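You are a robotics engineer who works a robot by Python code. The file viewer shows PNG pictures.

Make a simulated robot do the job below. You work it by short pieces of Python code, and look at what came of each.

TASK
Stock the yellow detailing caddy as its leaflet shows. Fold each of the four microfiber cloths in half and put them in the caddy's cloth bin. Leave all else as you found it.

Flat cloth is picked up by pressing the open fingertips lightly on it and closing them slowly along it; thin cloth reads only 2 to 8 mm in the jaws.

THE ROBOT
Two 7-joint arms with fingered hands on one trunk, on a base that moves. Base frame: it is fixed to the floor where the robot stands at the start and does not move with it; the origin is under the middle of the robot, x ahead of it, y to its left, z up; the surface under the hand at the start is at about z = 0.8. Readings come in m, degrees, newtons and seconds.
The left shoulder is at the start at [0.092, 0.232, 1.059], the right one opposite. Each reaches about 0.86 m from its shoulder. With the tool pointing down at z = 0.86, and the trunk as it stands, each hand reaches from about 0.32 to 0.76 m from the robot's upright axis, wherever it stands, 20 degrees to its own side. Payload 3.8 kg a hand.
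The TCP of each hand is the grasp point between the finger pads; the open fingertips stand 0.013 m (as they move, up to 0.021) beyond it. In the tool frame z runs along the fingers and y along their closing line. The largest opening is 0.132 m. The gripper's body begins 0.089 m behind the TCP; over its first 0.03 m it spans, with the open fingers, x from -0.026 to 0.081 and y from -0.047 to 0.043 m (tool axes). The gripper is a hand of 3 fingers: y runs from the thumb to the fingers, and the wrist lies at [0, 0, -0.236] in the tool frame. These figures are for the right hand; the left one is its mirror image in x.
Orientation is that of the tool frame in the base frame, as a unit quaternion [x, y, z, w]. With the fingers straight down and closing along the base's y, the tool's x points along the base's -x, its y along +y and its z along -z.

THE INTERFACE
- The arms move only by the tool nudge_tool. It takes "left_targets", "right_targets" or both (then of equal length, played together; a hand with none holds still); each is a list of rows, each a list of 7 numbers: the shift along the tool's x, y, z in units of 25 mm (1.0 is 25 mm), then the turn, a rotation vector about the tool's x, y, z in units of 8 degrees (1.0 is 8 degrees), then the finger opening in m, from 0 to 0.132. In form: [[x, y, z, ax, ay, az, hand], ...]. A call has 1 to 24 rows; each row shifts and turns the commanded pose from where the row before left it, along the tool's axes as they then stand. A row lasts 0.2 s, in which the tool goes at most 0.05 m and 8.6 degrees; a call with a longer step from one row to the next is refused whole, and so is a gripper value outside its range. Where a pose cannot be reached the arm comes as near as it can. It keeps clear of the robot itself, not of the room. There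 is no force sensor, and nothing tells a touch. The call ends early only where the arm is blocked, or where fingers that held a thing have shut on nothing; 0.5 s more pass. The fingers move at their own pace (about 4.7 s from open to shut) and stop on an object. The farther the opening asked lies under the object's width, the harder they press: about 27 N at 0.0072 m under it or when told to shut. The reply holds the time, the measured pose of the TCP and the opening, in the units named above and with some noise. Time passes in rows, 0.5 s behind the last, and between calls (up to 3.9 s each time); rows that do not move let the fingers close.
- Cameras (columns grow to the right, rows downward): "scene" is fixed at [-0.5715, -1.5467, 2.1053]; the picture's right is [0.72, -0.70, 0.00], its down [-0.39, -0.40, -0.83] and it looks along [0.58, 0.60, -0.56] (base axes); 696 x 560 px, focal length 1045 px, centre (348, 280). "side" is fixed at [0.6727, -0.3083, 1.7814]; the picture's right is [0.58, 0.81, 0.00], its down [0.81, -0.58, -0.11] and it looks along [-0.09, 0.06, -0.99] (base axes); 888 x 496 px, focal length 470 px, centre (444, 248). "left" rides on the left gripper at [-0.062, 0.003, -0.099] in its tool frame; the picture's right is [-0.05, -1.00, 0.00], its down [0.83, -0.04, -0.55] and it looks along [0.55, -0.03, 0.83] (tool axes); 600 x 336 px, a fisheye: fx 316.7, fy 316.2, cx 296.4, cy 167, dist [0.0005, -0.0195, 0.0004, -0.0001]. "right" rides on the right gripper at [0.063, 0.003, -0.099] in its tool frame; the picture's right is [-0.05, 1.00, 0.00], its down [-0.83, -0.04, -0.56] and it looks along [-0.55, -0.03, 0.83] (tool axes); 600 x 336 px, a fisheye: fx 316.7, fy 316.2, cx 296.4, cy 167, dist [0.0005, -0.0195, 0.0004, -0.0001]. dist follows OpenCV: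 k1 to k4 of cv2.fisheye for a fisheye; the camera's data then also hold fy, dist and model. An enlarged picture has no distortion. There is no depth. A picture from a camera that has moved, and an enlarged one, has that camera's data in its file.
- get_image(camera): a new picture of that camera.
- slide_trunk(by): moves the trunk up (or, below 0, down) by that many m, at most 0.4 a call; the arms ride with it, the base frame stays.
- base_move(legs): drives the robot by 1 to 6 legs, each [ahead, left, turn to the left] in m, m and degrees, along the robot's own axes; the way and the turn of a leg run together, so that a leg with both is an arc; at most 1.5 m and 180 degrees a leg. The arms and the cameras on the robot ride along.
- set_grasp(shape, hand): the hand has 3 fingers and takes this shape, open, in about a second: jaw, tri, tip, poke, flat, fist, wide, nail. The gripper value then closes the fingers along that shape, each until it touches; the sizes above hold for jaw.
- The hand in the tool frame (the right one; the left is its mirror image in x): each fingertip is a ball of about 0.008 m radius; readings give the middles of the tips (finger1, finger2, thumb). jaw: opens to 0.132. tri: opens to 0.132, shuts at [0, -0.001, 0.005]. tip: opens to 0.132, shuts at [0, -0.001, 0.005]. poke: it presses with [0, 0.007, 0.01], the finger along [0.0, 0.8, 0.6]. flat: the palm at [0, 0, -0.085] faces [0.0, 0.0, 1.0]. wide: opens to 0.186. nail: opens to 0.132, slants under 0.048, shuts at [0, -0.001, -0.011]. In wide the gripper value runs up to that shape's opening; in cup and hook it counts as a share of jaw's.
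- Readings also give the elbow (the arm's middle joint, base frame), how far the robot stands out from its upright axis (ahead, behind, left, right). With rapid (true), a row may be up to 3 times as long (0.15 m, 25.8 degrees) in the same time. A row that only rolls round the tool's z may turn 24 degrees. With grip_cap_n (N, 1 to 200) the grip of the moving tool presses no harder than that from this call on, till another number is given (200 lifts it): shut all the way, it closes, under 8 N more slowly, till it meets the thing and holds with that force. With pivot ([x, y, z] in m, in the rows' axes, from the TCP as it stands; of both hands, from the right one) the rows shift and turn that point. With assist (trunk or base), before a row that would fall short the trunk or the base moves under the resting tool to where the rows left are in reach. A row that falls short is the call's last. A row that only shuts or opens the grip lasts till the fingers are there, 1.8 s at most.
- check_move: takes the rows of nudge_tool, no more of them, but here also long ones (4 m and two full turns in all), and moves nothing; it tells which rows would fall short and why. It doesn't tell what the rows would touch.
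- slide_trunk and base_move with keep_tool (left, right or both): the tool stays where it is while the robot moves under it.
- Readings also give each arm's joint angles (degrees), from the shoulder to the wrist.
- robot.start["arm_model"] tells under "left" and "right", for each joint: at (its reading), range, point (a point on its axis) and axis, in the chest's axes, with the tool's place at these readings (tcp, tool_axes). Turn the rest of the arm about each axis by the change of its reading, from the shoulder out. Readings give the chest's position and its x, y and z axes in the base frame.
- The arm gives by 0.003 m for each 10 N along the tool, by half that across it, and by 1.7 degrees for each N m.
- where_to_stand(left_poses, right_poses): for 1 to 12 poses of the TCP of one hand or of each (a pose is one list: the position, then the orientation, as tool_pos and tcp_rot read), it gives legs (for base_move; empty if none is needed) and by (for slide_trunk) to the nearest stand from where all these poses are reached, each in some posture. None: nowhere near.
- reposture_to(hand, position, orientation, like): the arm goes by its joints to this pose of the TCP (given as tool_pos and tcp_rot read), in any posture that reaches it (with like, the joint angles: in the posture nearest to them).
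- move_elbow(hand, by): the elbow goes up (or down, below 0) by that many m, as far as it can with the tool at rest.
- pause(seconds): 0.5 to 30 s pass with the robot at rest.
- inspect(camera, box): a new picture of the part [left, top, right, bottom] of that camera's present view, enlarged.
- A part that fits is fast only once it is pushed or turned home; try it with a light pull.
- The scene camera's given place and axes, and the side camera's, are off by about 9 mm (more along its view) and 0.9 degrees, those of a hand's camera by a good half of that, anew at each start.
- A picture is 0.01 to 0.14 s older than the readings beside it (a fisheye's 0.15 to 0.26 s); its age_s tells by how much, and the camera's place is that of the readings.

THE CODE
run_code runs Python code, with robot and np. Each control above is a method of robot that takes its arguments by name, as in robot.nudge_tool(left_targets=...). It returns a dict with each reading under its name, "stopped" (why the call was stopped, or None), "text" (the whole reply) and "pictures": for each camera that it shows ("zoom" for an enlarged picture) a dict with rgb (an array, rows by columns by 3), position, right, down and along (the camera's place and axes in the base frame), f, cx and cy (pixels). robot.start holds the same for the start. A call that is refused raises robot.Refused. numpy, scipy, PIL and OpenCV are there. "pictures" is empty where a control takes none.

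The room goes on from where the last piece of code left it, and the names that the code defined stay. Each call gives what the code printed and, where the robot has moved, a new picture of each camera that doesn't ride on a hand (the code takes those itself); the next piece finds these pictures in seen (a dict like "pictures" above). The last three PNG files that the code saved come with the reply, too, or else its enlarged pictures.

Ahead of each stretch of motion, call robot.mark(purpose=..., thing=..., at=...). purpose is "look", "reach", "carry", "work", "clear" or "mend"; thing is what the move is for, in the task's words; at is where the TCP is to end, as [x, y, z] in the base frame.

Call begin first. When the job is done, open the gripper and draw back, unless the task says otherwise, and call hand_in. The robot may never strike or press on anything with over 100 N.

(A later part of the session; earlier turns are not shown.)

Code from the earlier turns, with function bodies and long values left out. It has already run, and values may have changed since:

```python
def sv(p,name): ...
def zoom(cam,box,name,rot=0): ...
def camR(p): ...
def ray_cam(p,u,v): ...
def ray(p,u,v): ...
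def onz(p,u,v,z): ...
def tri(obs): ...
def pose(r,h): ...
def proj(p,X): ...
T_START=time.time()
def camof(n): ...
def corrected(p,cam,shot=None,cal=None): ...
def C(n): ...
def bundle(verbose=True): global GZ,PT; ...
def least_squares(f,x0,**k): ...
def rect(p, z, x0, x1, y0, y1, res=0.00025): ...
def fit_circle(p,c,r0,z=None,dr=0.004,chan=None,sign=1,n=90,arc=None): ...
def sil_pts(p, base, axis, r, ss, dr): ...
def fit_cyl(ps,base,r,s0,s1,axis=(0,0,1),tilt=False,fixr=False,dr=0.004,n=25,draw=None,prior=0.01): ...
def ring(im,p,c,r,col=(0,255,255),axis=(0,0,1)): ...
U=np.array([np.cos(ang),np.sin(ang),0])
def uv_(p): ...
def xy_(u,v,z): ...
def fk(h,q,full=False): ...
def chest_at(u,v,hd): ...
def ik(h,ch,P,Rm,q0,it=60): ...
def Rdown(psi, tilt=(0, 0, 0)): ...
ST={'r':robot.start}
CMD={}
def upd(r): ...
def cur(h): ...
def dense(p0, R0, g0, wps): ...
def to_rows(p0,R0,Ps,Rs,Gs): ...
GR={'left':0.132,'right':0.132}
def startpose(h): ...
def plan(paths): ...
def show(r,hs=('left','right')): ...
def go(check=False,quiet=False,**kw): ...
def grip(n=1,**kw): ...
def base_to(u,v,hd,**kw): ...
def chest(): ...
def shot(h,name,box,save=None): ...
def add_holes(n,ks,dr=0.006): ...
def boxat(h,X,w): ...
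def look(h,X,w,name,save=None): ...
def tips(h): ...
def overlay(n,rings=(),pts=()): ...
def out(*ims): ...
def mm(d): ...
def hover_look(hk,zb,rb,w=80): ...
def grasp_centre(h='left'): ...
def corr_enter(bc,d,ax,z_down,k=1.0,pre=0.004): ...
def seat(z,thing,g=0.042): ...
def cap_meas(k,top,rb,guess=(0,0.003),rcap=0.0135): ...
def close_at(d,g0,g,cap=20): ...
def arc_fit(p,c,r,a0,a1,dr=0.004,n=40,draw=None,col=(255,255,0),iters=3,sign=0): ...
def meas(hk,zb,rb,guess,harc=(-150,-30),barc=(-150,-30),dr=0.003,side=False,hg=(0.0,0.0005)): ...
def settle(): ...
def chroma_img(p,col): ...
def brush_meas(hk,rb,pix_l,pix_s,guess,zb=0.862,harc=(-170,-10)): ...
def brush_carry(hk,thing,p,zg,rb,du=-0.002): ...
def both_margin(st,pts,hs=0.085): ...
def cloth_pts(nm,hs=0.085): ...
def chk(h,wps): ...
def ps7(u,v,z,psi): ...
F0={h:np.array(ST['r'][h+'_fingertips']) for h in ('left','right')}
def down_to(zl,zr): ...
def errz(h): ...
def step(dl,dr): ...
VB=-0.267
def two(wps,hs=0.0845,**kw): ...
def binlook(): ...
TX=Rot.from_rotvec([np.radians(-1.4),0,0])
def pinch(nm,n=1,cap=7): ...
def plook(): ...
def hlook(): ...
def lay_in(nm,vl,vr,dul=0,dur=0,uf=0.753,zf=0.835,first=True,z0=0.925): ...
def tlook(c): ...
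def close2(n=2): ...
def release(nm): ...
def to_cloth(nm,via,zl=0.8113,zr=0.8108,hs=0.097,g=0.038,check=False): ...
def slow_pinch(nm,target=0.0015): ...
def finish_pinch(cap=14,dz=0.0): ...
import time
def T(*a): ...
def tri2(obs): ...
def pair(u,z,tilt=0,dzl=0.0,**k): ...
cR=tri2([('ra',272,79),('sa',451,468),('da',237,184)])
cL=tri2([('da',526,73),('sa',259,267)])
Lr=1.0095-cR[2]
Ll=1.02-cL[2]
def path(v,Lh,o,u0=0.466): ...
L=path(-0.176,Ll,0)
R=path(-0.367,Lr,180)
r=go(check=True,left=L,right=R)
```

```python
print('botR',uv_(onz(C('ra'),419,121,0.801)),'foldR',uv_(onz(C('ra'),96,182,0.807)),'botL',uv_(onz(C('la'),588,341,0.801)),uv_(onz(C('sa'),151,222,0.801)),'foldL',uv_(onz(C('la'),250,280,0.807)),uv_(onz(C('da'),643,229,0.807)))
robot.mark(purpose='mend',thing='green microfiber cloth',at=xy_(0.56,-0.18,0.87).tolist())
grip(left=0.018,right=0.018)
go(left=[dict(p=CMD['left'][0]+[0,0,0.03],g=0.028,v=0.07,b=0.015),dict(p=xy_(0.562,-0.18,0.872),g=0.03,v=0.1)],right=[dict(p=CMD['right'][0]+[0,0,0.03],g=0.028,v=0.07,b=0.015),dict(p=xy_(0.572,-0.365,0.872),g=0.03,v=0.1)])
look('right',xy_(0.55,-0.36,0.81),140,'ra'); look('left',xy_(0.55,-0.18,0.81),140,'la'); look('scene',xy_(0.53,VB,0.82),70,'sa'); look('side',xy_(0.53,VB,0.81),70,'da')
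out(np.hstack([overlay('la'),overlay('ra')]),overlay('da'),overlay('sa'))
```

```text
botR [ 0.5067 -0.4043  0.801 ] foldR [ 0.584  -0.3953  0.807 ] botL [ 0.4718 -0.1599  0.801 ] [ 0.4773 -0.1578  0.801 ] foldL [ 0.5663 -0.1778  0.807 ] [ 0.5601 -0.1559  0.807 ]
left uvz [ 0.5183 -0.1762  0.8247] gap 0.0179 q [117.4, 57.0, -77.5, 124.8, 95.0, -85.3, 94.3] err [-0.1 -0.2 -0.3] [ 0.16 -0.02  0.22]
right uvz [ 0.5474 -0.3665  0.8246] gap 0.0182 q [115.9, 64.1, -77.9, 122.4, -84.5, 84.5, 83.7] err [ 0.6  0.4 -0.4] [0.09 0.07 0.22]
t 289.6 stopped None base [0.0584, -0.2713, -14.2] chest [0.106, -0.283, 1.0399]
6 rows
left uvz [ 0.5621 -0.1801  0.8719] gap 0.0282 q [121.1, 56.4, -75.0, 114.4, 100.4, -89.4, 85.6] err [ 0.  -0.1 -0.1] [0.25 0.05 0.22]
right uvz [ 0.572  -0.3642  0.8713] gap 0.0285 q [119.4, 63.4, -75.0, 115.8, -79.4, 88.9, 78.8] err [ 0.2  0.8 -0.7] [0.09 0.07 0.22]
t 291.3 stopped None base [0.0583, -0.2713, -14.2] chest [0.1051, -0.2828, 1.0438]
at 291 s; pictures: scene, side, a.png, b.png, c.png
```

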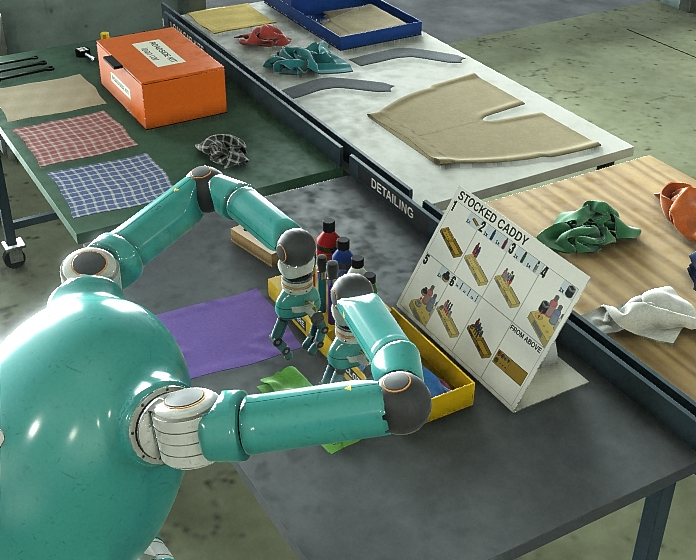

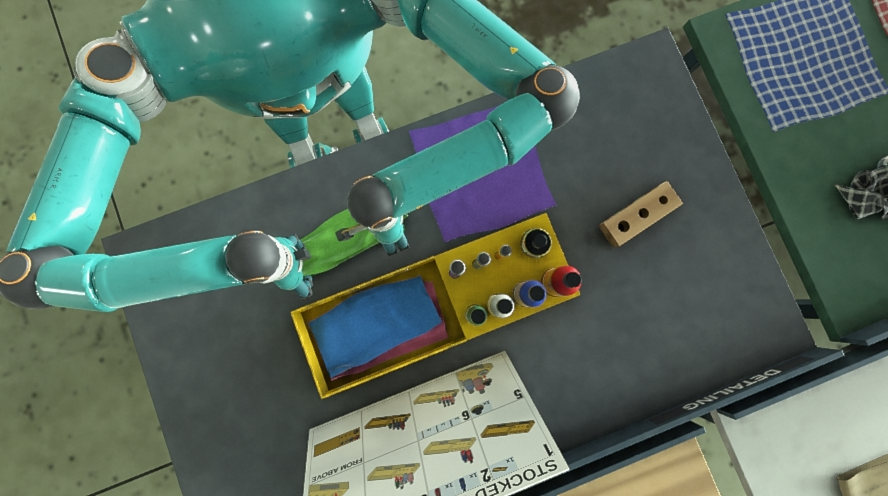

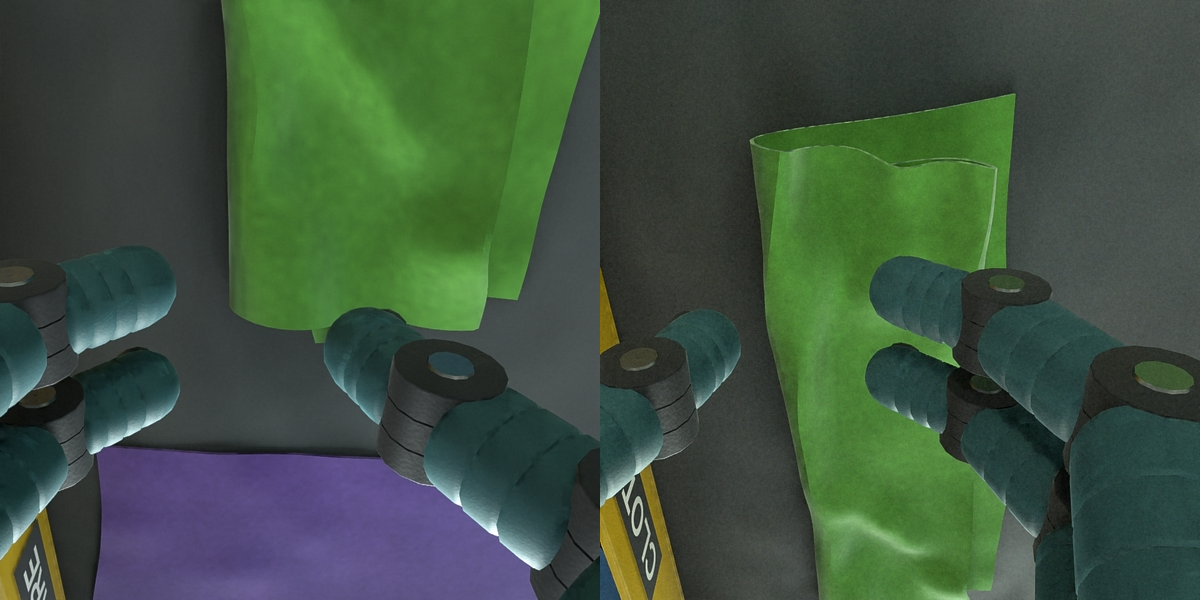

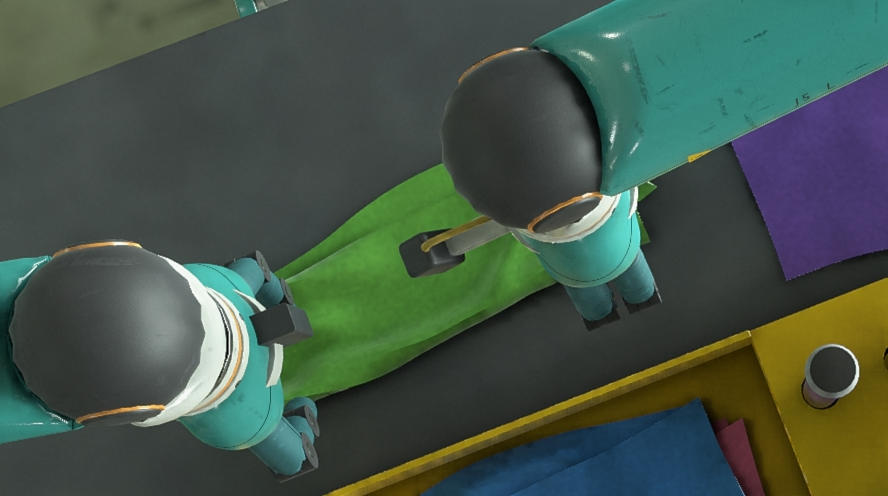

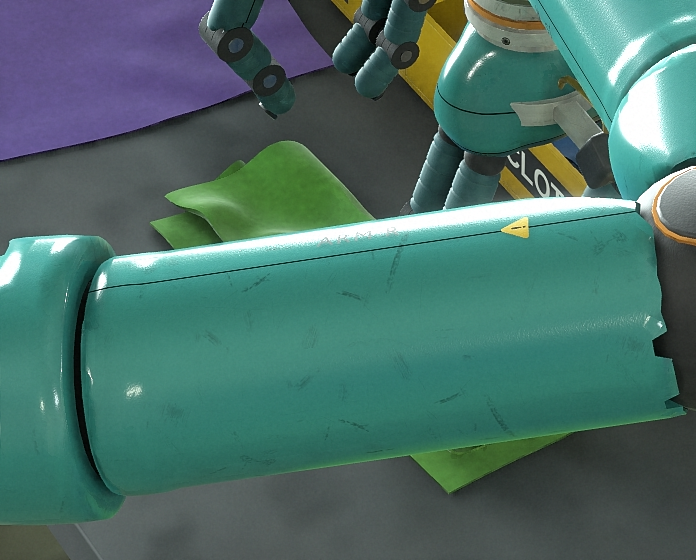

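```python
for n,p,z_ in [('botR',(415,93),0.801),('foldR',(151,141),0.805),('valley',(188,151),0.806),('arch',(240,146),0.812),('kink',(295,165),0.804),('fold2',(396,167),0.806),('fold at hand',(160,250),0.806),('fold2 at hand',(388,255),0.806)]: print(n,uv_(onz(C('ra'),*p,z_)))
for n,p,z_ in [('botL',(517,299),0.801),('foldL',(230,300),0.81),('fold2',(480,330),0.808),('tuck',(314,342),0.802),('fold at hand',(229,200),0.808),('fold2 at hand',(495,200),0.806)]: print(n,uv_(onz(C('la'),*p,z_)))
L=[dict(p=xy_(0.548,-0.178,0.84),R=Rdown(0)*TX,g=0.036,v=0.1,b=0.008),dict(p=xy_(0.548,-0.178,0.8165),v=0.05)]
R=[dict(p=xy_(0.547,-0.366,0.84),R=Rdown(180)*TX,g=0.033,v=0.1,b=0.008),dict(p=xy_(0.547,-0.366,0.8158),v=0.05)]
robot.mark(purpose='mend',thing='green microfiber cloth',at=L[-1]['p'].tolist())
go(left=L,right=R)
look('right',xy_(0.547,-0.37,0.81),130,'rb'); look('left',xy_(0.545,-0.18,0.81),130,'lb')
out(np.hstack([overlay('lb'),overlay('rb')])); print(time.time()-T_START)
```

```text
botR [ 0.5079 -0.4047  0.801 ]
foldR [ 0.5853 -0.396   0.805 ]
valley [ 0.5744 -0.3929  0.806 ]
arch [ 0.5595 -0.3948  0.812 ]
kink [ 0.542  -0.3869  0.804 ]
fold2 [ 0.5118 -0.3853  0.806 ]
fold at hand [ 0.5851 -0.3623  0.806 ]
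fold2 at hand [ 0.5096 -0.357   0.806 ]
botL [ 0.4738 -0.1603  0.801 ]
foldL [ 0.5665 -0.1597  0.81  ]
fold2 [ 0.486  -0.1521  0.808 ]
tuck [ 0.538  -0.1413  0.802 ]
fold at hand [ 0.5677 -0.1898  0.808 ]
fold2 at hand [ 0.4925 -0.1932  0.806 ]
6 rows
left uvz [ 0.5479 -0.1775  0.8166] gap 0.0352 q [115.5, 56.0, -78.0, 119.7, 92.1, -84.8, 89.9] err [0.1 0.5 0.1] [-0.06  0.18  0.22]
right uvz [ 0.5475 -0.3644  0.8175] gap 0.032 q [113.8, 62.9, -77.6, 121.2, -85.4, 84.6, 83.2] err [0.9 1.5 1.7] [-0.13 -0.32  0.22]
t 292.9 stopped None base [0.0584, -0.2713, -14.1] chest [0.1051, -0.2826, 1.0438]
5158.32354927063
at 293 s; pictures: scene, side, a.png
```

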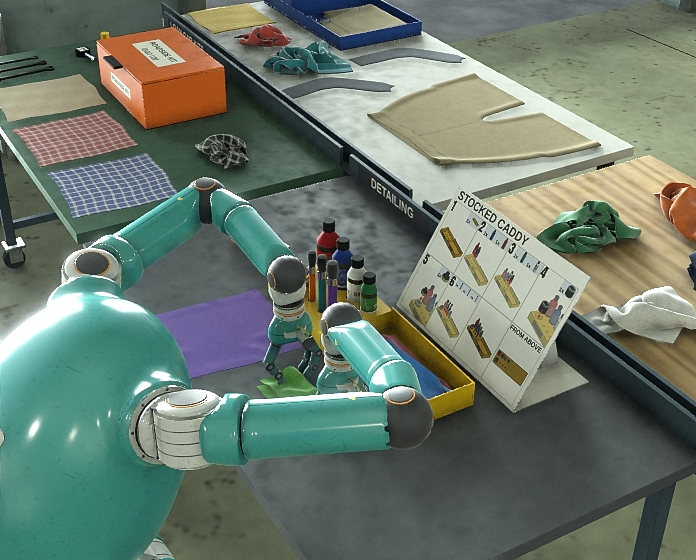

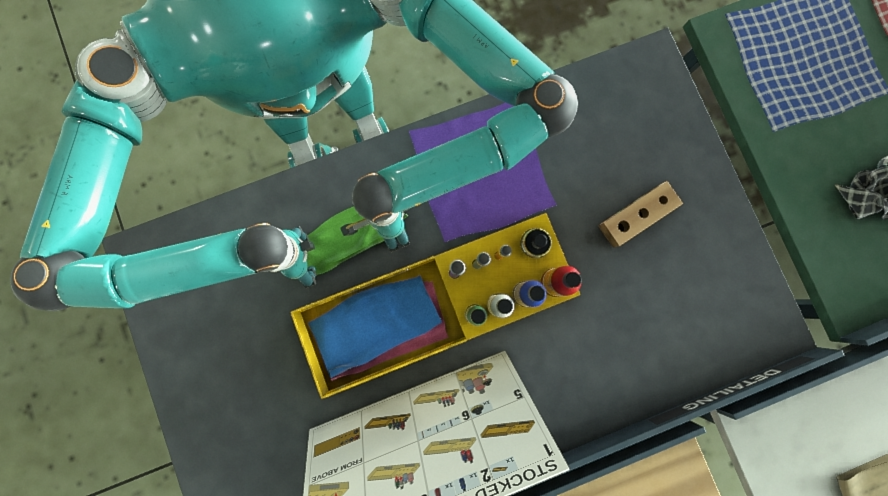

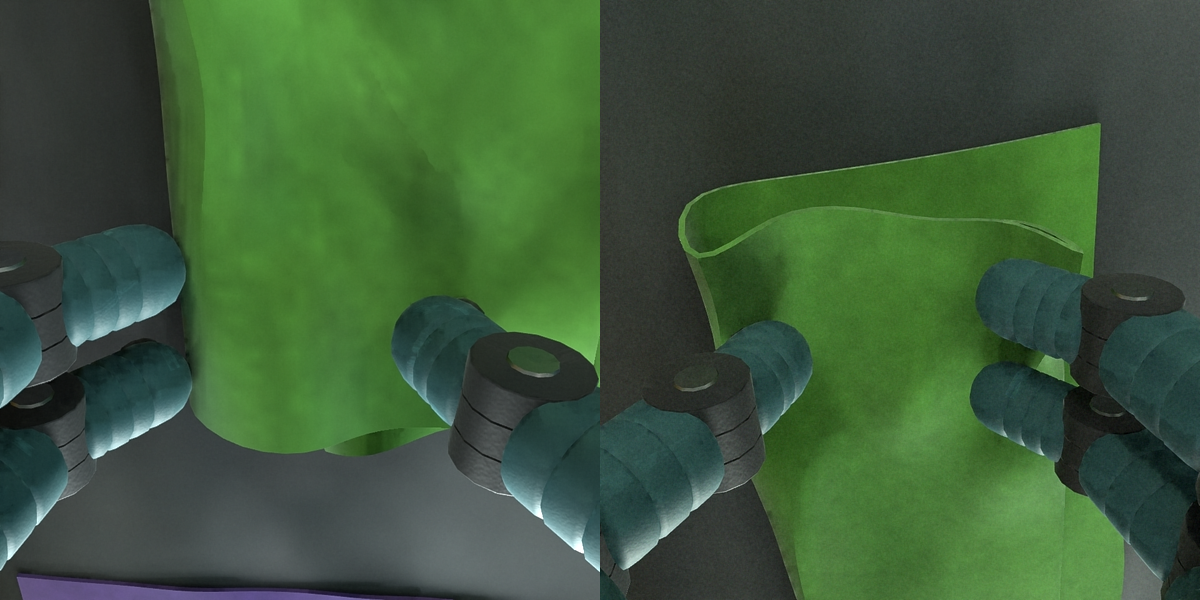

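```python
rows={}
for h,dz in (('left',-0.0008),('right',-0.0032)):
    rows[h]=[[0,0,dz/0.025,0,0,0,GR[h]],[0,0,0,0,0,0,0.0]]
    CMD[h]=(CMD[h][0]+CMD[h][1].apply([0,0,dz]),CMD[h][1]); GR[h]=0.0
r=upd(robot.nudge_tool(left_targets=rows['left'],right_targets=rows['right'],grip_cap_n=12)); show(r)
if r['stopped']: [CMD.__setitem__(h,cur(h)) for h in F0]
for h in F0: print(h,ST['r'][h+'_fingertips'])
look('right',xy_(0.547,-0.37,0.81),130,'rb'); look('left',xy_(0.545,-0.18,0.81),130,'lb'); look('scene',xy_(0.53,VB+0.05,0.82),50,'sa')
out(np.hstack([overlay('lb'),overlay('rb')]),overlay('sa')); print(time.time()-T_START)
```

```text
left uvz [ 0.5483 -0.1775  0.8172] gap 0.0 q [115.5, 56.1, -78.0, 119.7, 92.1, -84.8, 89.9] err [ 0.5  0.4 -0.1] [-0.06  0.18  0.22]
right uvz [ 0.5474 -0.3654  0.819 ] gap 0.0 q [113.9, 63.0, -77.4, 121.1, -85.0, 84.9, 83.1] err [0.4 0.5 0. ] [-0.11 -0.16  0.22]
t 295.3 stopped None base [0.0584, -0.2713, -14.2] chest [0.1052, -0.2828, 1.0438]
left [[-0.0119, 0.0056, 0.0057], [0.012, 0.0062, 0.008], [-0.0004, -0.009, 0.0046]]
right [[0.0123, 0.0036, 0.0065], [-0.0118, 0.006, 0.0055], [0.0003, -0.0094, 0.0051]]
5186.905608654022
at 295 s; pictures: scene, side, a.png, b.png
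```

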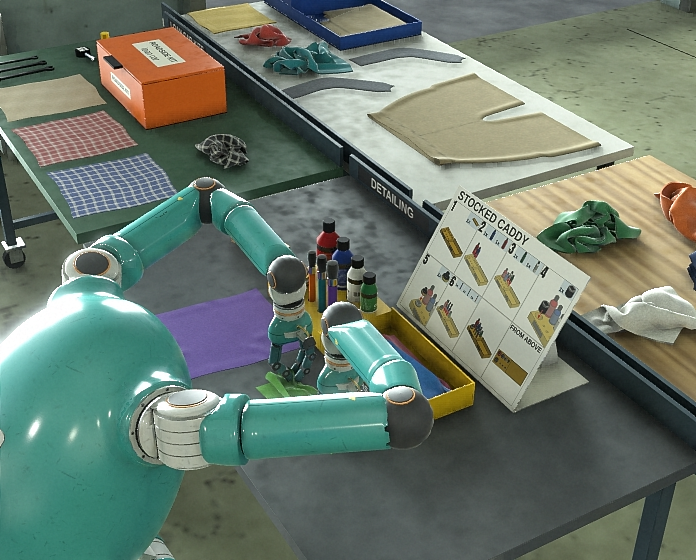

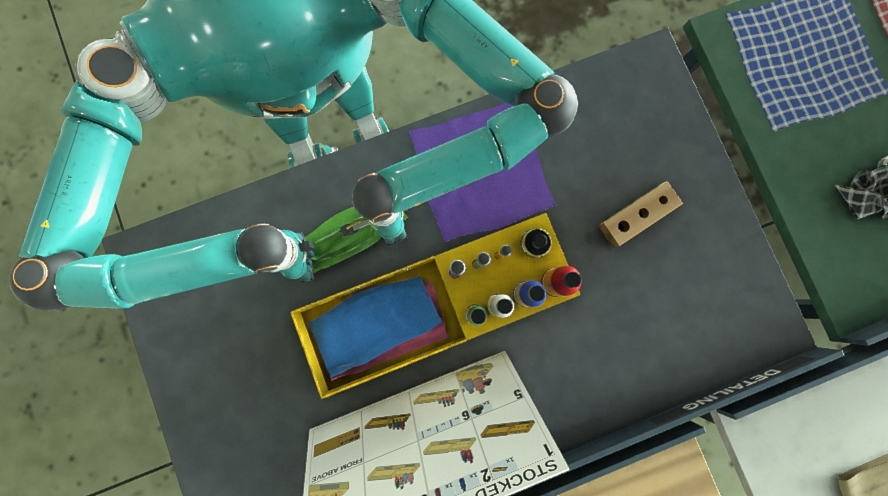

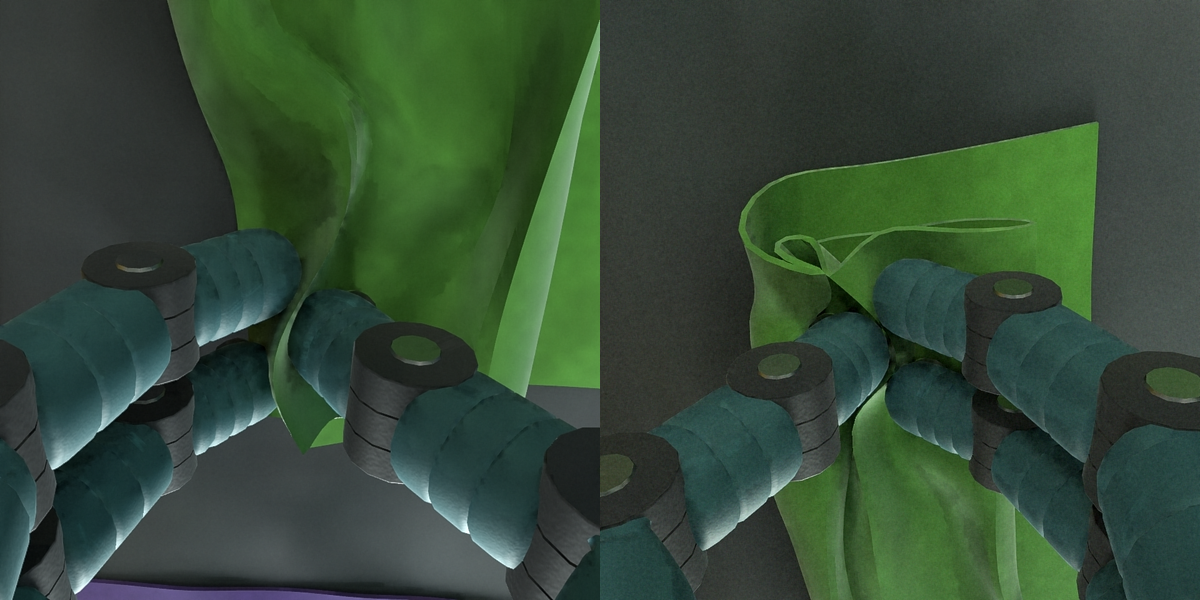

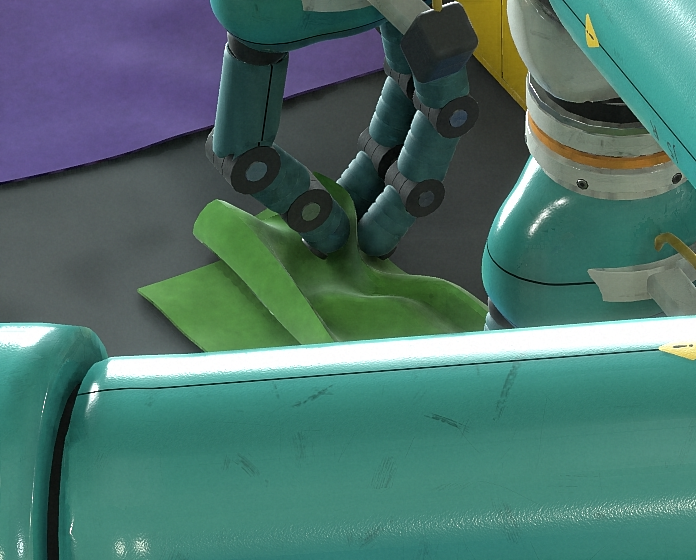

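```python
L=[dict(p=xy_(0.545,-0.177,0.86),R=Rdown(0),v=0.06,b=0.02),dict(p=xy_(0.535,-0.174,0.955),v=0.12)]
R=[dict(p=xy_(0.545,-0.365,0.86),R=Rdown(180),v=0.06,b=0.02),dict(p=xy_(0.535,-0.363,0.955),v=0.12)]
robot.mark(purpose='carry',thing='green microfiber cloth',at=L[-1]['p'].tolist())
go(left=L,right=R,grip_cap_n=19); hlook(); print(time.time()-T_START)
```

```text
9 rows
left uvz [ 0.5349 -0.1735  0.9556] gap 0.0 q [128.2, 59.4, -68.3, 116.0, 110.8, -96.3, 87.8] err [0.  0.5 0.6] [-0.16  0.02 -0.03]
right uvz [ 0.535  -0.3622  0.9546] gap 0.0 q [127.5, 65.3, -68.7, 118.5, -68.5, 96.4, 83.6] err [ 0.2  0.8 -0.4] [-0.14  0.18  0.06]
t 297.6 stopped None base [0.0584, -0.2713, -14.2] chest [0.1052, -0.2828, 1.0442]
left [[-0.0124, 0.0048, 0.0062], [0.0115, 0.0052, 0.0067], [0.0007, -0.0082, 0.0055]]
right [[0.0121, 0.0043, 0.0056], [-0.0121, 0.0051, 0.0042], [-0.0001, -0.0092, 0.0049]]
5214.961225271225
at 299 s; pictures: scene, side, a.png, b.png, c.png
```

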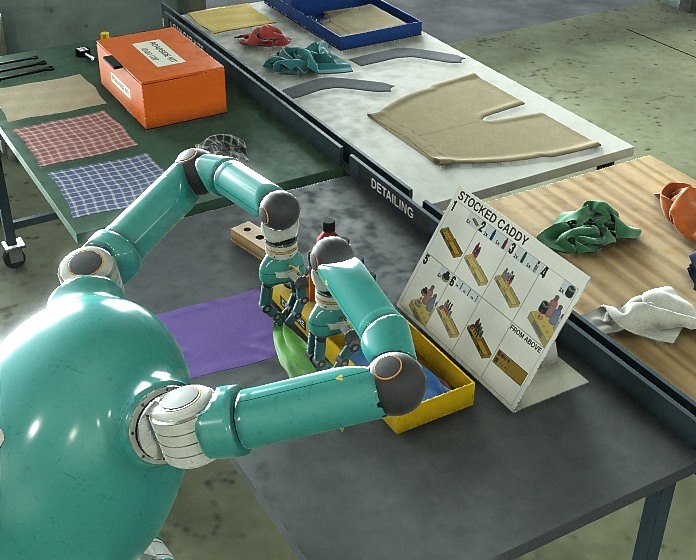

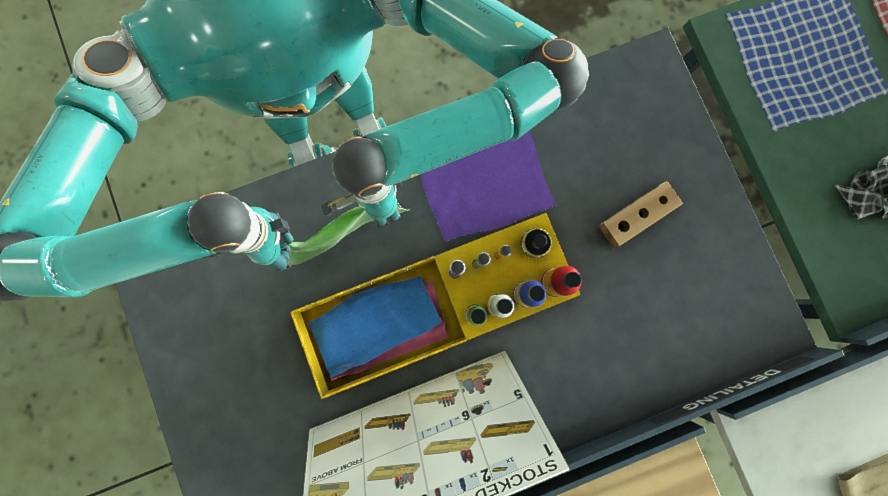

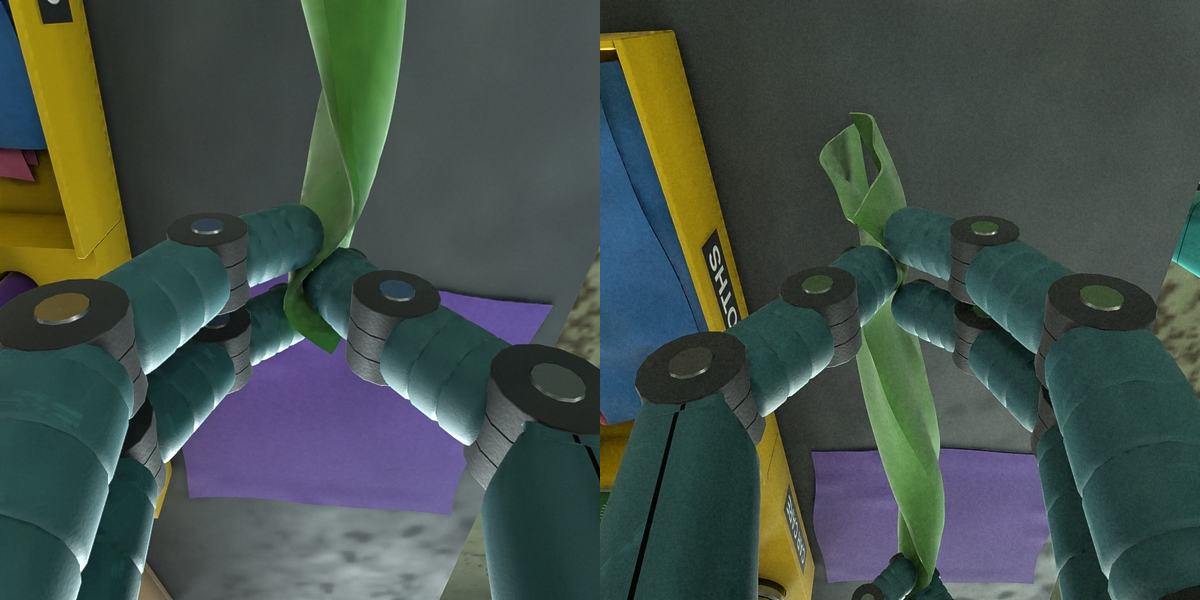

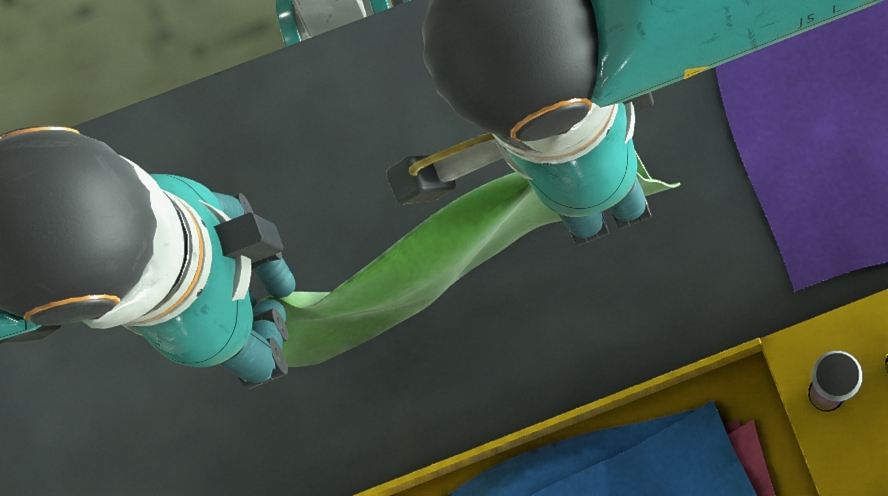

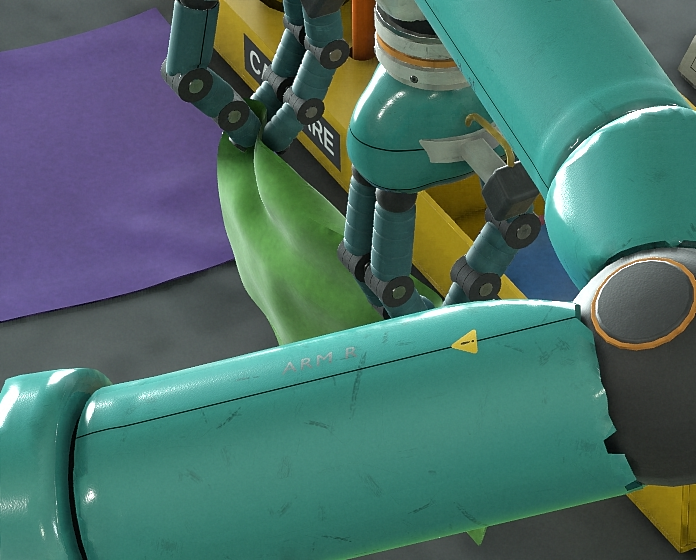

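```python
def lay2(nm,vl,vr,uf=0.772,zf=0.838,z0=0.94,dul=0.0,dur=0.0,tl=7):
    W_=[((0.61,z0),0.03,0.12,0),((0.67,0.90),0.025,0.09,0),((0.725,max(0.856,zf+0.014)),0.025,0.07,tl*0.6),((uf,zf),0,0.05,tl)]
    L=[dict(p=xy_(u+dul,vl,z),R=Rdown(0,(0,-t,0)),b=b_,v=v_) for (u,z),b_,v_,t in W_]; R=[dict(p=xy_(u+dur,vr,z),R=Rdown(180,(0,-t,0)),b=b_,v=v_) for (u,z),b_,v_,t in W_]
    r=go(check=True,left=L,right=R)
    if 'every row' in r['text']:
        robot.mark(purpose='carry',thing=nm+' microfiber cloth',at=L[-1]['p'].tolist())
        go(left=L,right=R); blook()
def blook():
    look('right',xy_(0.735,-0.33,0.82),168,'ra'); look('left',xy_(0.72,-0.18,0.82),168,'la'); look('scene',xy_(0.73,VB,0.84),68,'sa'); look('side',xy_(0.73,VB,0.82),62,'da')
    out(np.hstack([overlay('la'),overlay('ra')]),overlay('da'),overlay('sa')); print(time.time()-T_START)
print(Rdown(180,(0,-7,0)).apply([0,0,1])@U)
assert Rdown(180,(0,-7,0)).apply([0,0,1])@U>0
lay2('green',-0.174,-0.363)
```

```text
0.12186934340514748
19 rows: every row is in reach
left fingertips at the last pose, as now bent (base frame): [[0.71, -0.367, 0.832], [0.716, -0.344, 0.832], [0.701, -0.352, 0.831]]
right fingertips at the last pose, as now bent (base frame): [[0.657, -0.547, 0.831], [0.661, -0.523, 0.832], [0.672, -0.538, 0.834]]
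19 rows
left uvz [ 0.7723 -0.1739  0.8368] gap 0.0 q [118.1, 41.7, -77.6, 67.4, 88.8, -85.3, 52.0] err [ 0.3 -0.  -1.2] [ 0.11 -0.12 -0.2 ]
right uvz [ 0.7723 -0.3612  0.8372] gap 0.0 q [117.7, 46.2, -78.5, 70.1, -90.0, 84.3, 49.7] err [ 0.7  1.7 -0.8] [-0.14 -0.01  0.11]
t 303.3 stopped None base [0.0584, -0.2713, -14.2] chest [0.1051, -0.2827, 1.0445]
5254.972126722336
at 303 s; pictures: scene, side, a.png, b.png, c.png
```

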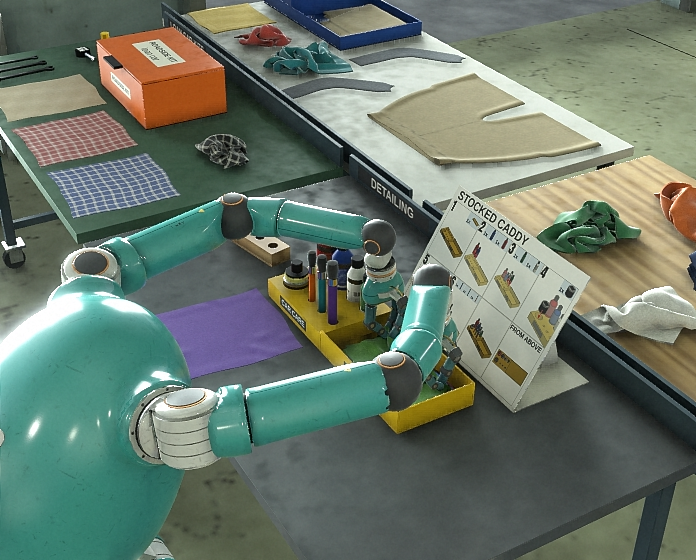

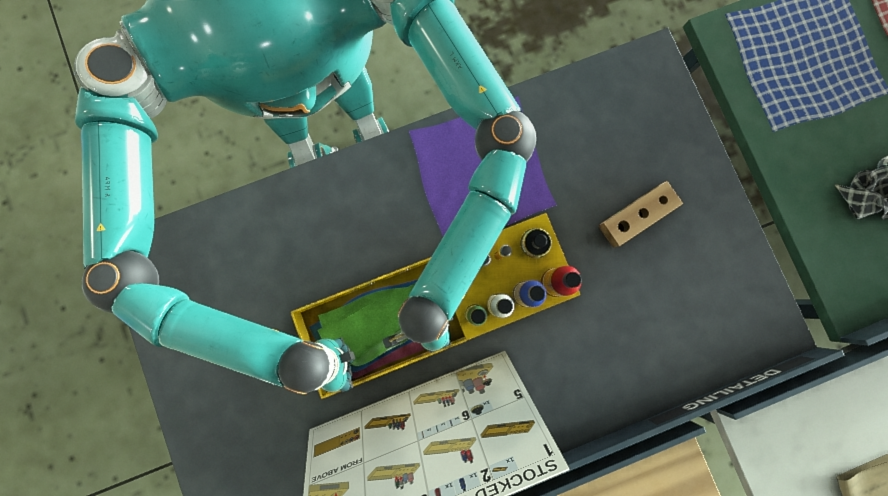

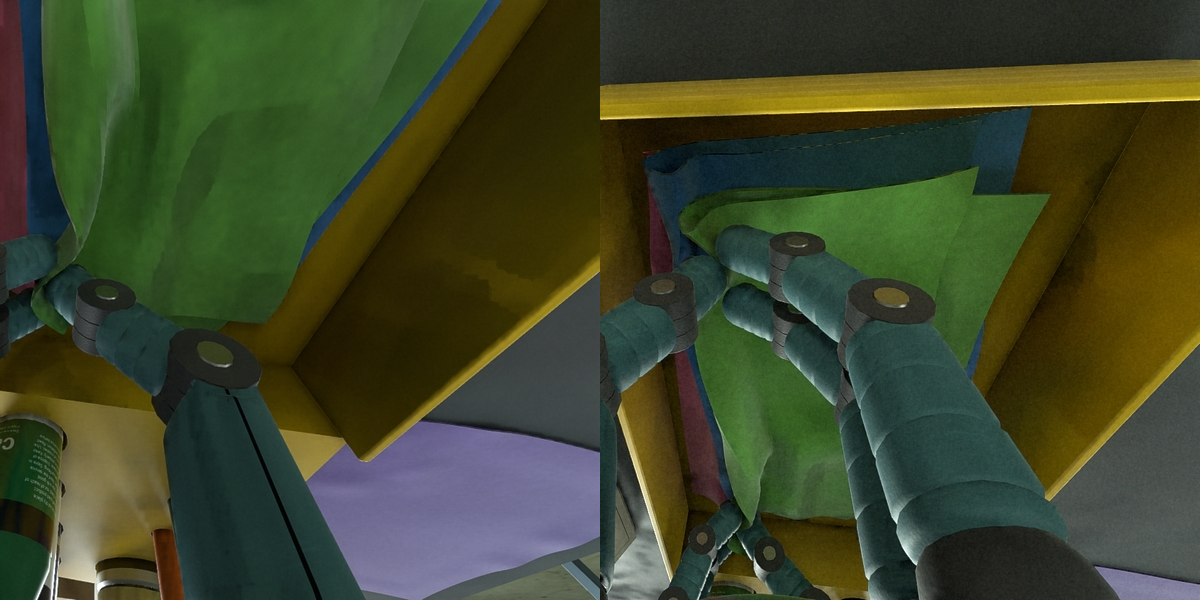

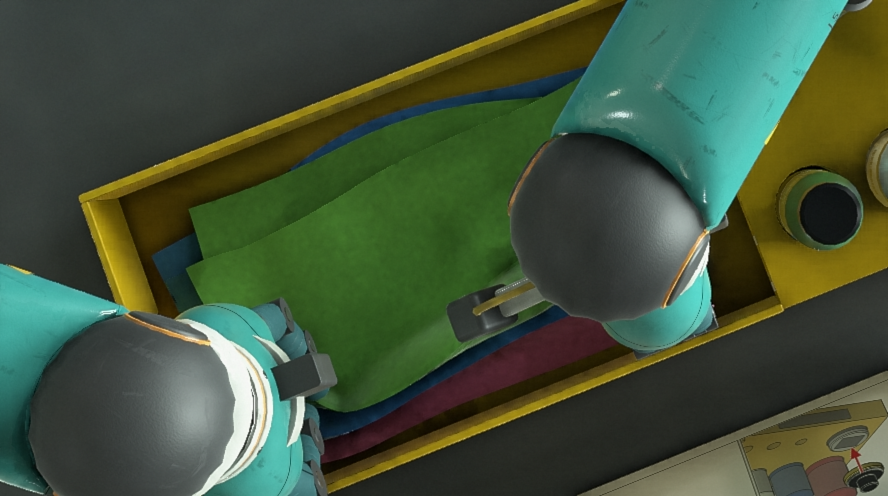

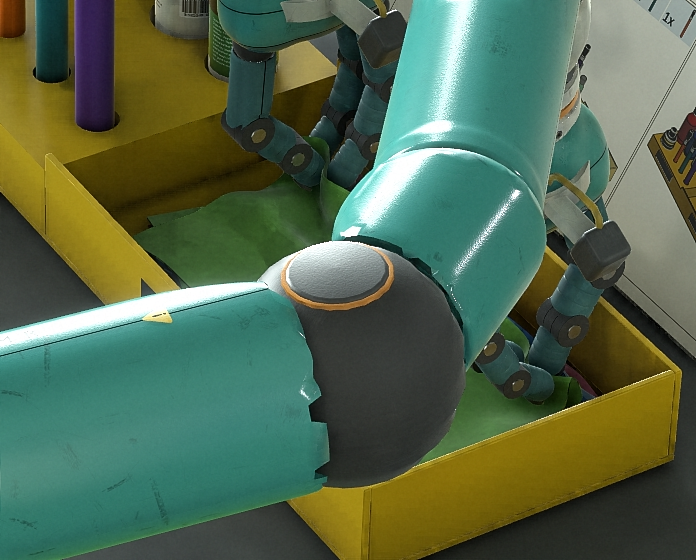

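```python
def release2(nm):
    robot.mark(purpose='clear',thing=nm+' microfiber cloth',at=(CMD['left'][0]+[0,0,0.06]).tolist())
    grip(left=0.016,right=0.016)
    go(**{h:[dict(p=CMD[h][0]+[0,0,0.028],g=0.022,v=0.07,b=0.01),dict(p=np.r_[CMD[h][0][:2],0.905]-0.015*U,g=0.036,v=0.1)] for h in F0})
    blook()
release2('green')
```

```text
left uvz [ 0.7721 -0.174   0.8369] gap 0.0176 q [118.1, 41.8, -77.6, 67.5, 88.8, -85.3, 52.1] err [ 0.1 -0.  -1.1] [ 0.11 -0.12 -0.2 ]
right uvz [ 0.7722 -0.3615  0.8375] gap 0.0173 q [117.7, 46.2, -78.5, 70.2, -90.0, 84.3, 49.8] err [ 0.5  1.4 -0.5] [-0.14 -0.01  0.11]
t 304.5 stopped None base [0.0584, -0.2713, -14.2] chest [0.1051, -0.2827, 1.0445]
6 rows
left uvz [ 0.7575 -0.1741  0.9043] gap 0.0362 q [123.9, 44.5, -76.2, 70.4, 92.7, -90.9, 53.6] err [ 0.5 -0.2 -0.7] [ 0.11 -0.12 -0.2 ]
right uvz [ 0.7575 -0.362   0.905 ] gap 0.0358 q [123.0, 49.0, -76.1, 73.1, -86.9, 90.7, 51.3] err [0.7 0.9 0. ] [-0.13 -0.01 -0.05]
t 306.1 stopped None base [0.0584, -0.2713, -14.2] chest [0.1051, -0.2827, 1.045]
5278.700130701065
at 306 s; pictures: scene, side, a.png, b.png, c.png
```

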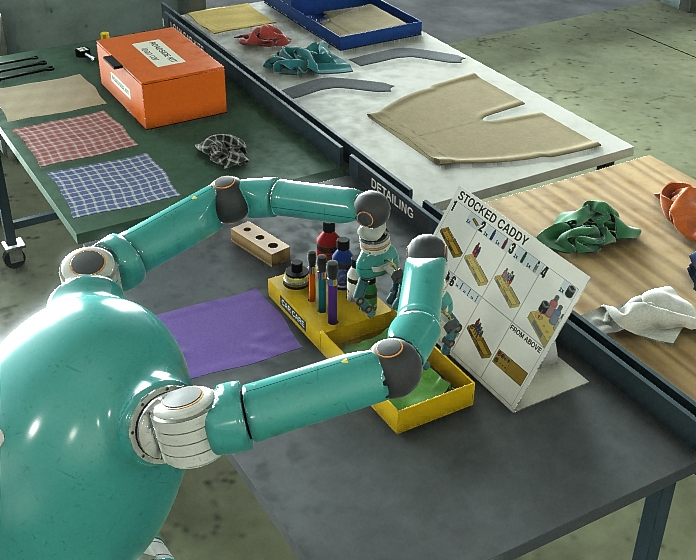

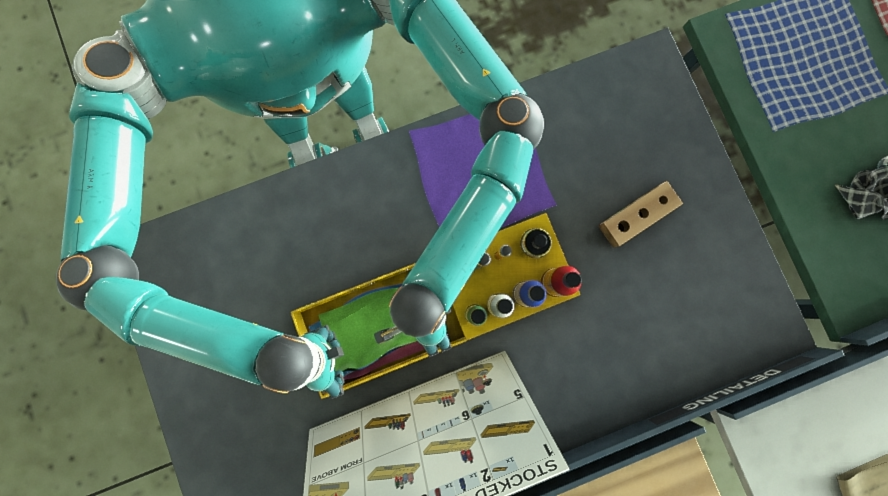

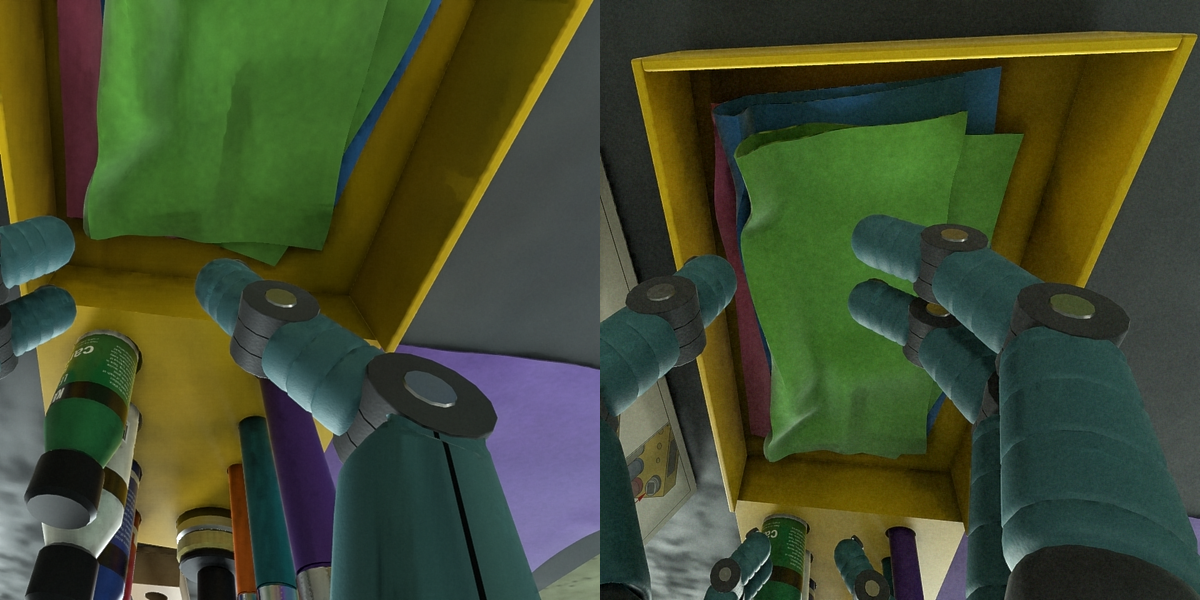

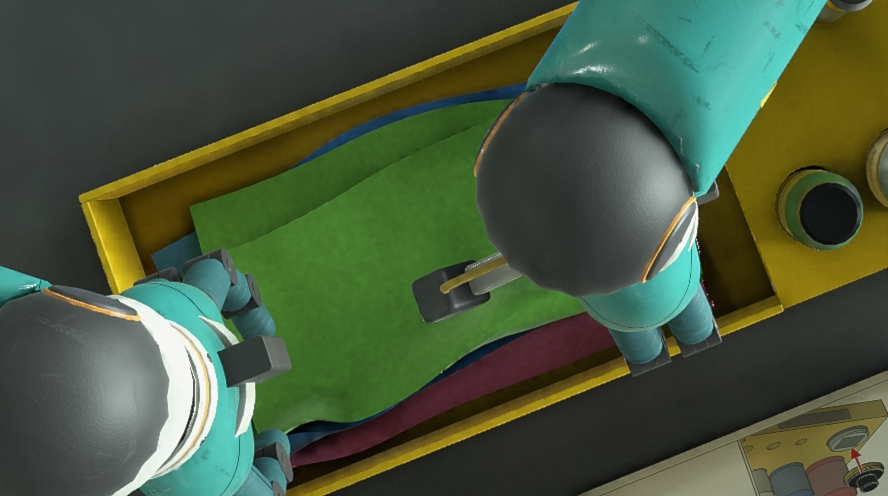

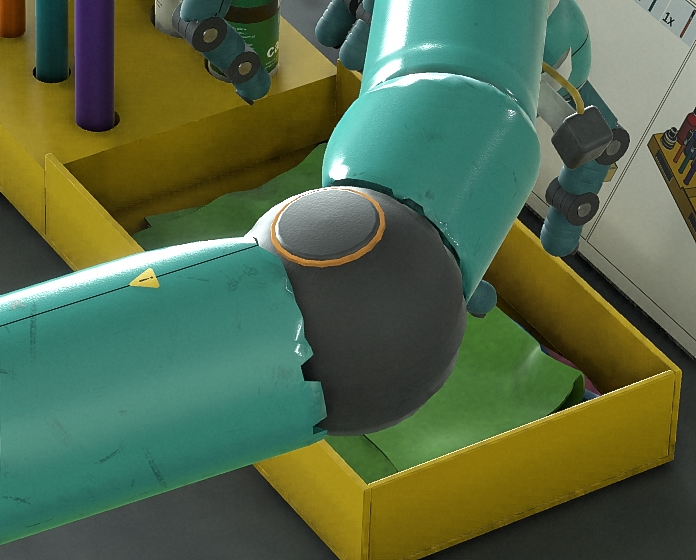

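```python
a,b,ps=to_cloth('purple',via=[(0.60,-0.18,-0.366,0.925,0.04),(0.515,-0.10,-0.288,0.92,0.05)],zl=0.8115,zr=0.811,hs=0.094,g=0.058)
print(a,b,ps,[errz(h) for h in F0]); plook(); print(time.time()-T_START)
```

```text
19 rows: every row is in reach
left fingertips at the last pose, as now bent (base frame): [[0.545, -0.007, 0.807], [0.552, 0.016, 0.807], [0.498, 0.02, 0.807]]
right fingertips at the last pose, as now bent (base frame): [[0.44, -0.17, 0.806], [0.447, -0.147, 0.806], [0.494, -0.174, 0.806]]
19 rows
left uvz [0.5059 0.1378 0.8132] gap 0.0576 q [97.1, 113.7, -77.3, 128.7, 97.8, -71.2, 35.6] err [0.2 0.4 1.7] [-0.01  0.17  0.12]
right uvz [ 0.4944 -0.0492  0.8122] gap 0.057 q [127.9, 7.5, -80.9, 78.4, -83.1, 83.9, 100.5] err [-0.2  1.2  1.2] [-0.01 -0.33  0.12]
t 310.4 stopped None base [0.0583, -0.2713, -14.2] chest [0.1046, -0.2829, 1.0446]
[0.5058 0.1373] [ 0.4949 -0.0504] -3.33291245880749 [np.float64(0.0017000000000000348), np.float64(0.0011999999999999789)]
left [[-0.0122, 0.0366, 0.005], [0.0123, 0.0366, 0.0053], [-0.0001, -0.0381, 0.004]]
right [[0.0118, 0.0367, 0.0045], [-0.0125, 0.036, 0.0051], [0.0, -0.038, 0.0037]]
5303.300799369812
at 310 s; pictures: scene, side, a.png, b.png, c.png
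```

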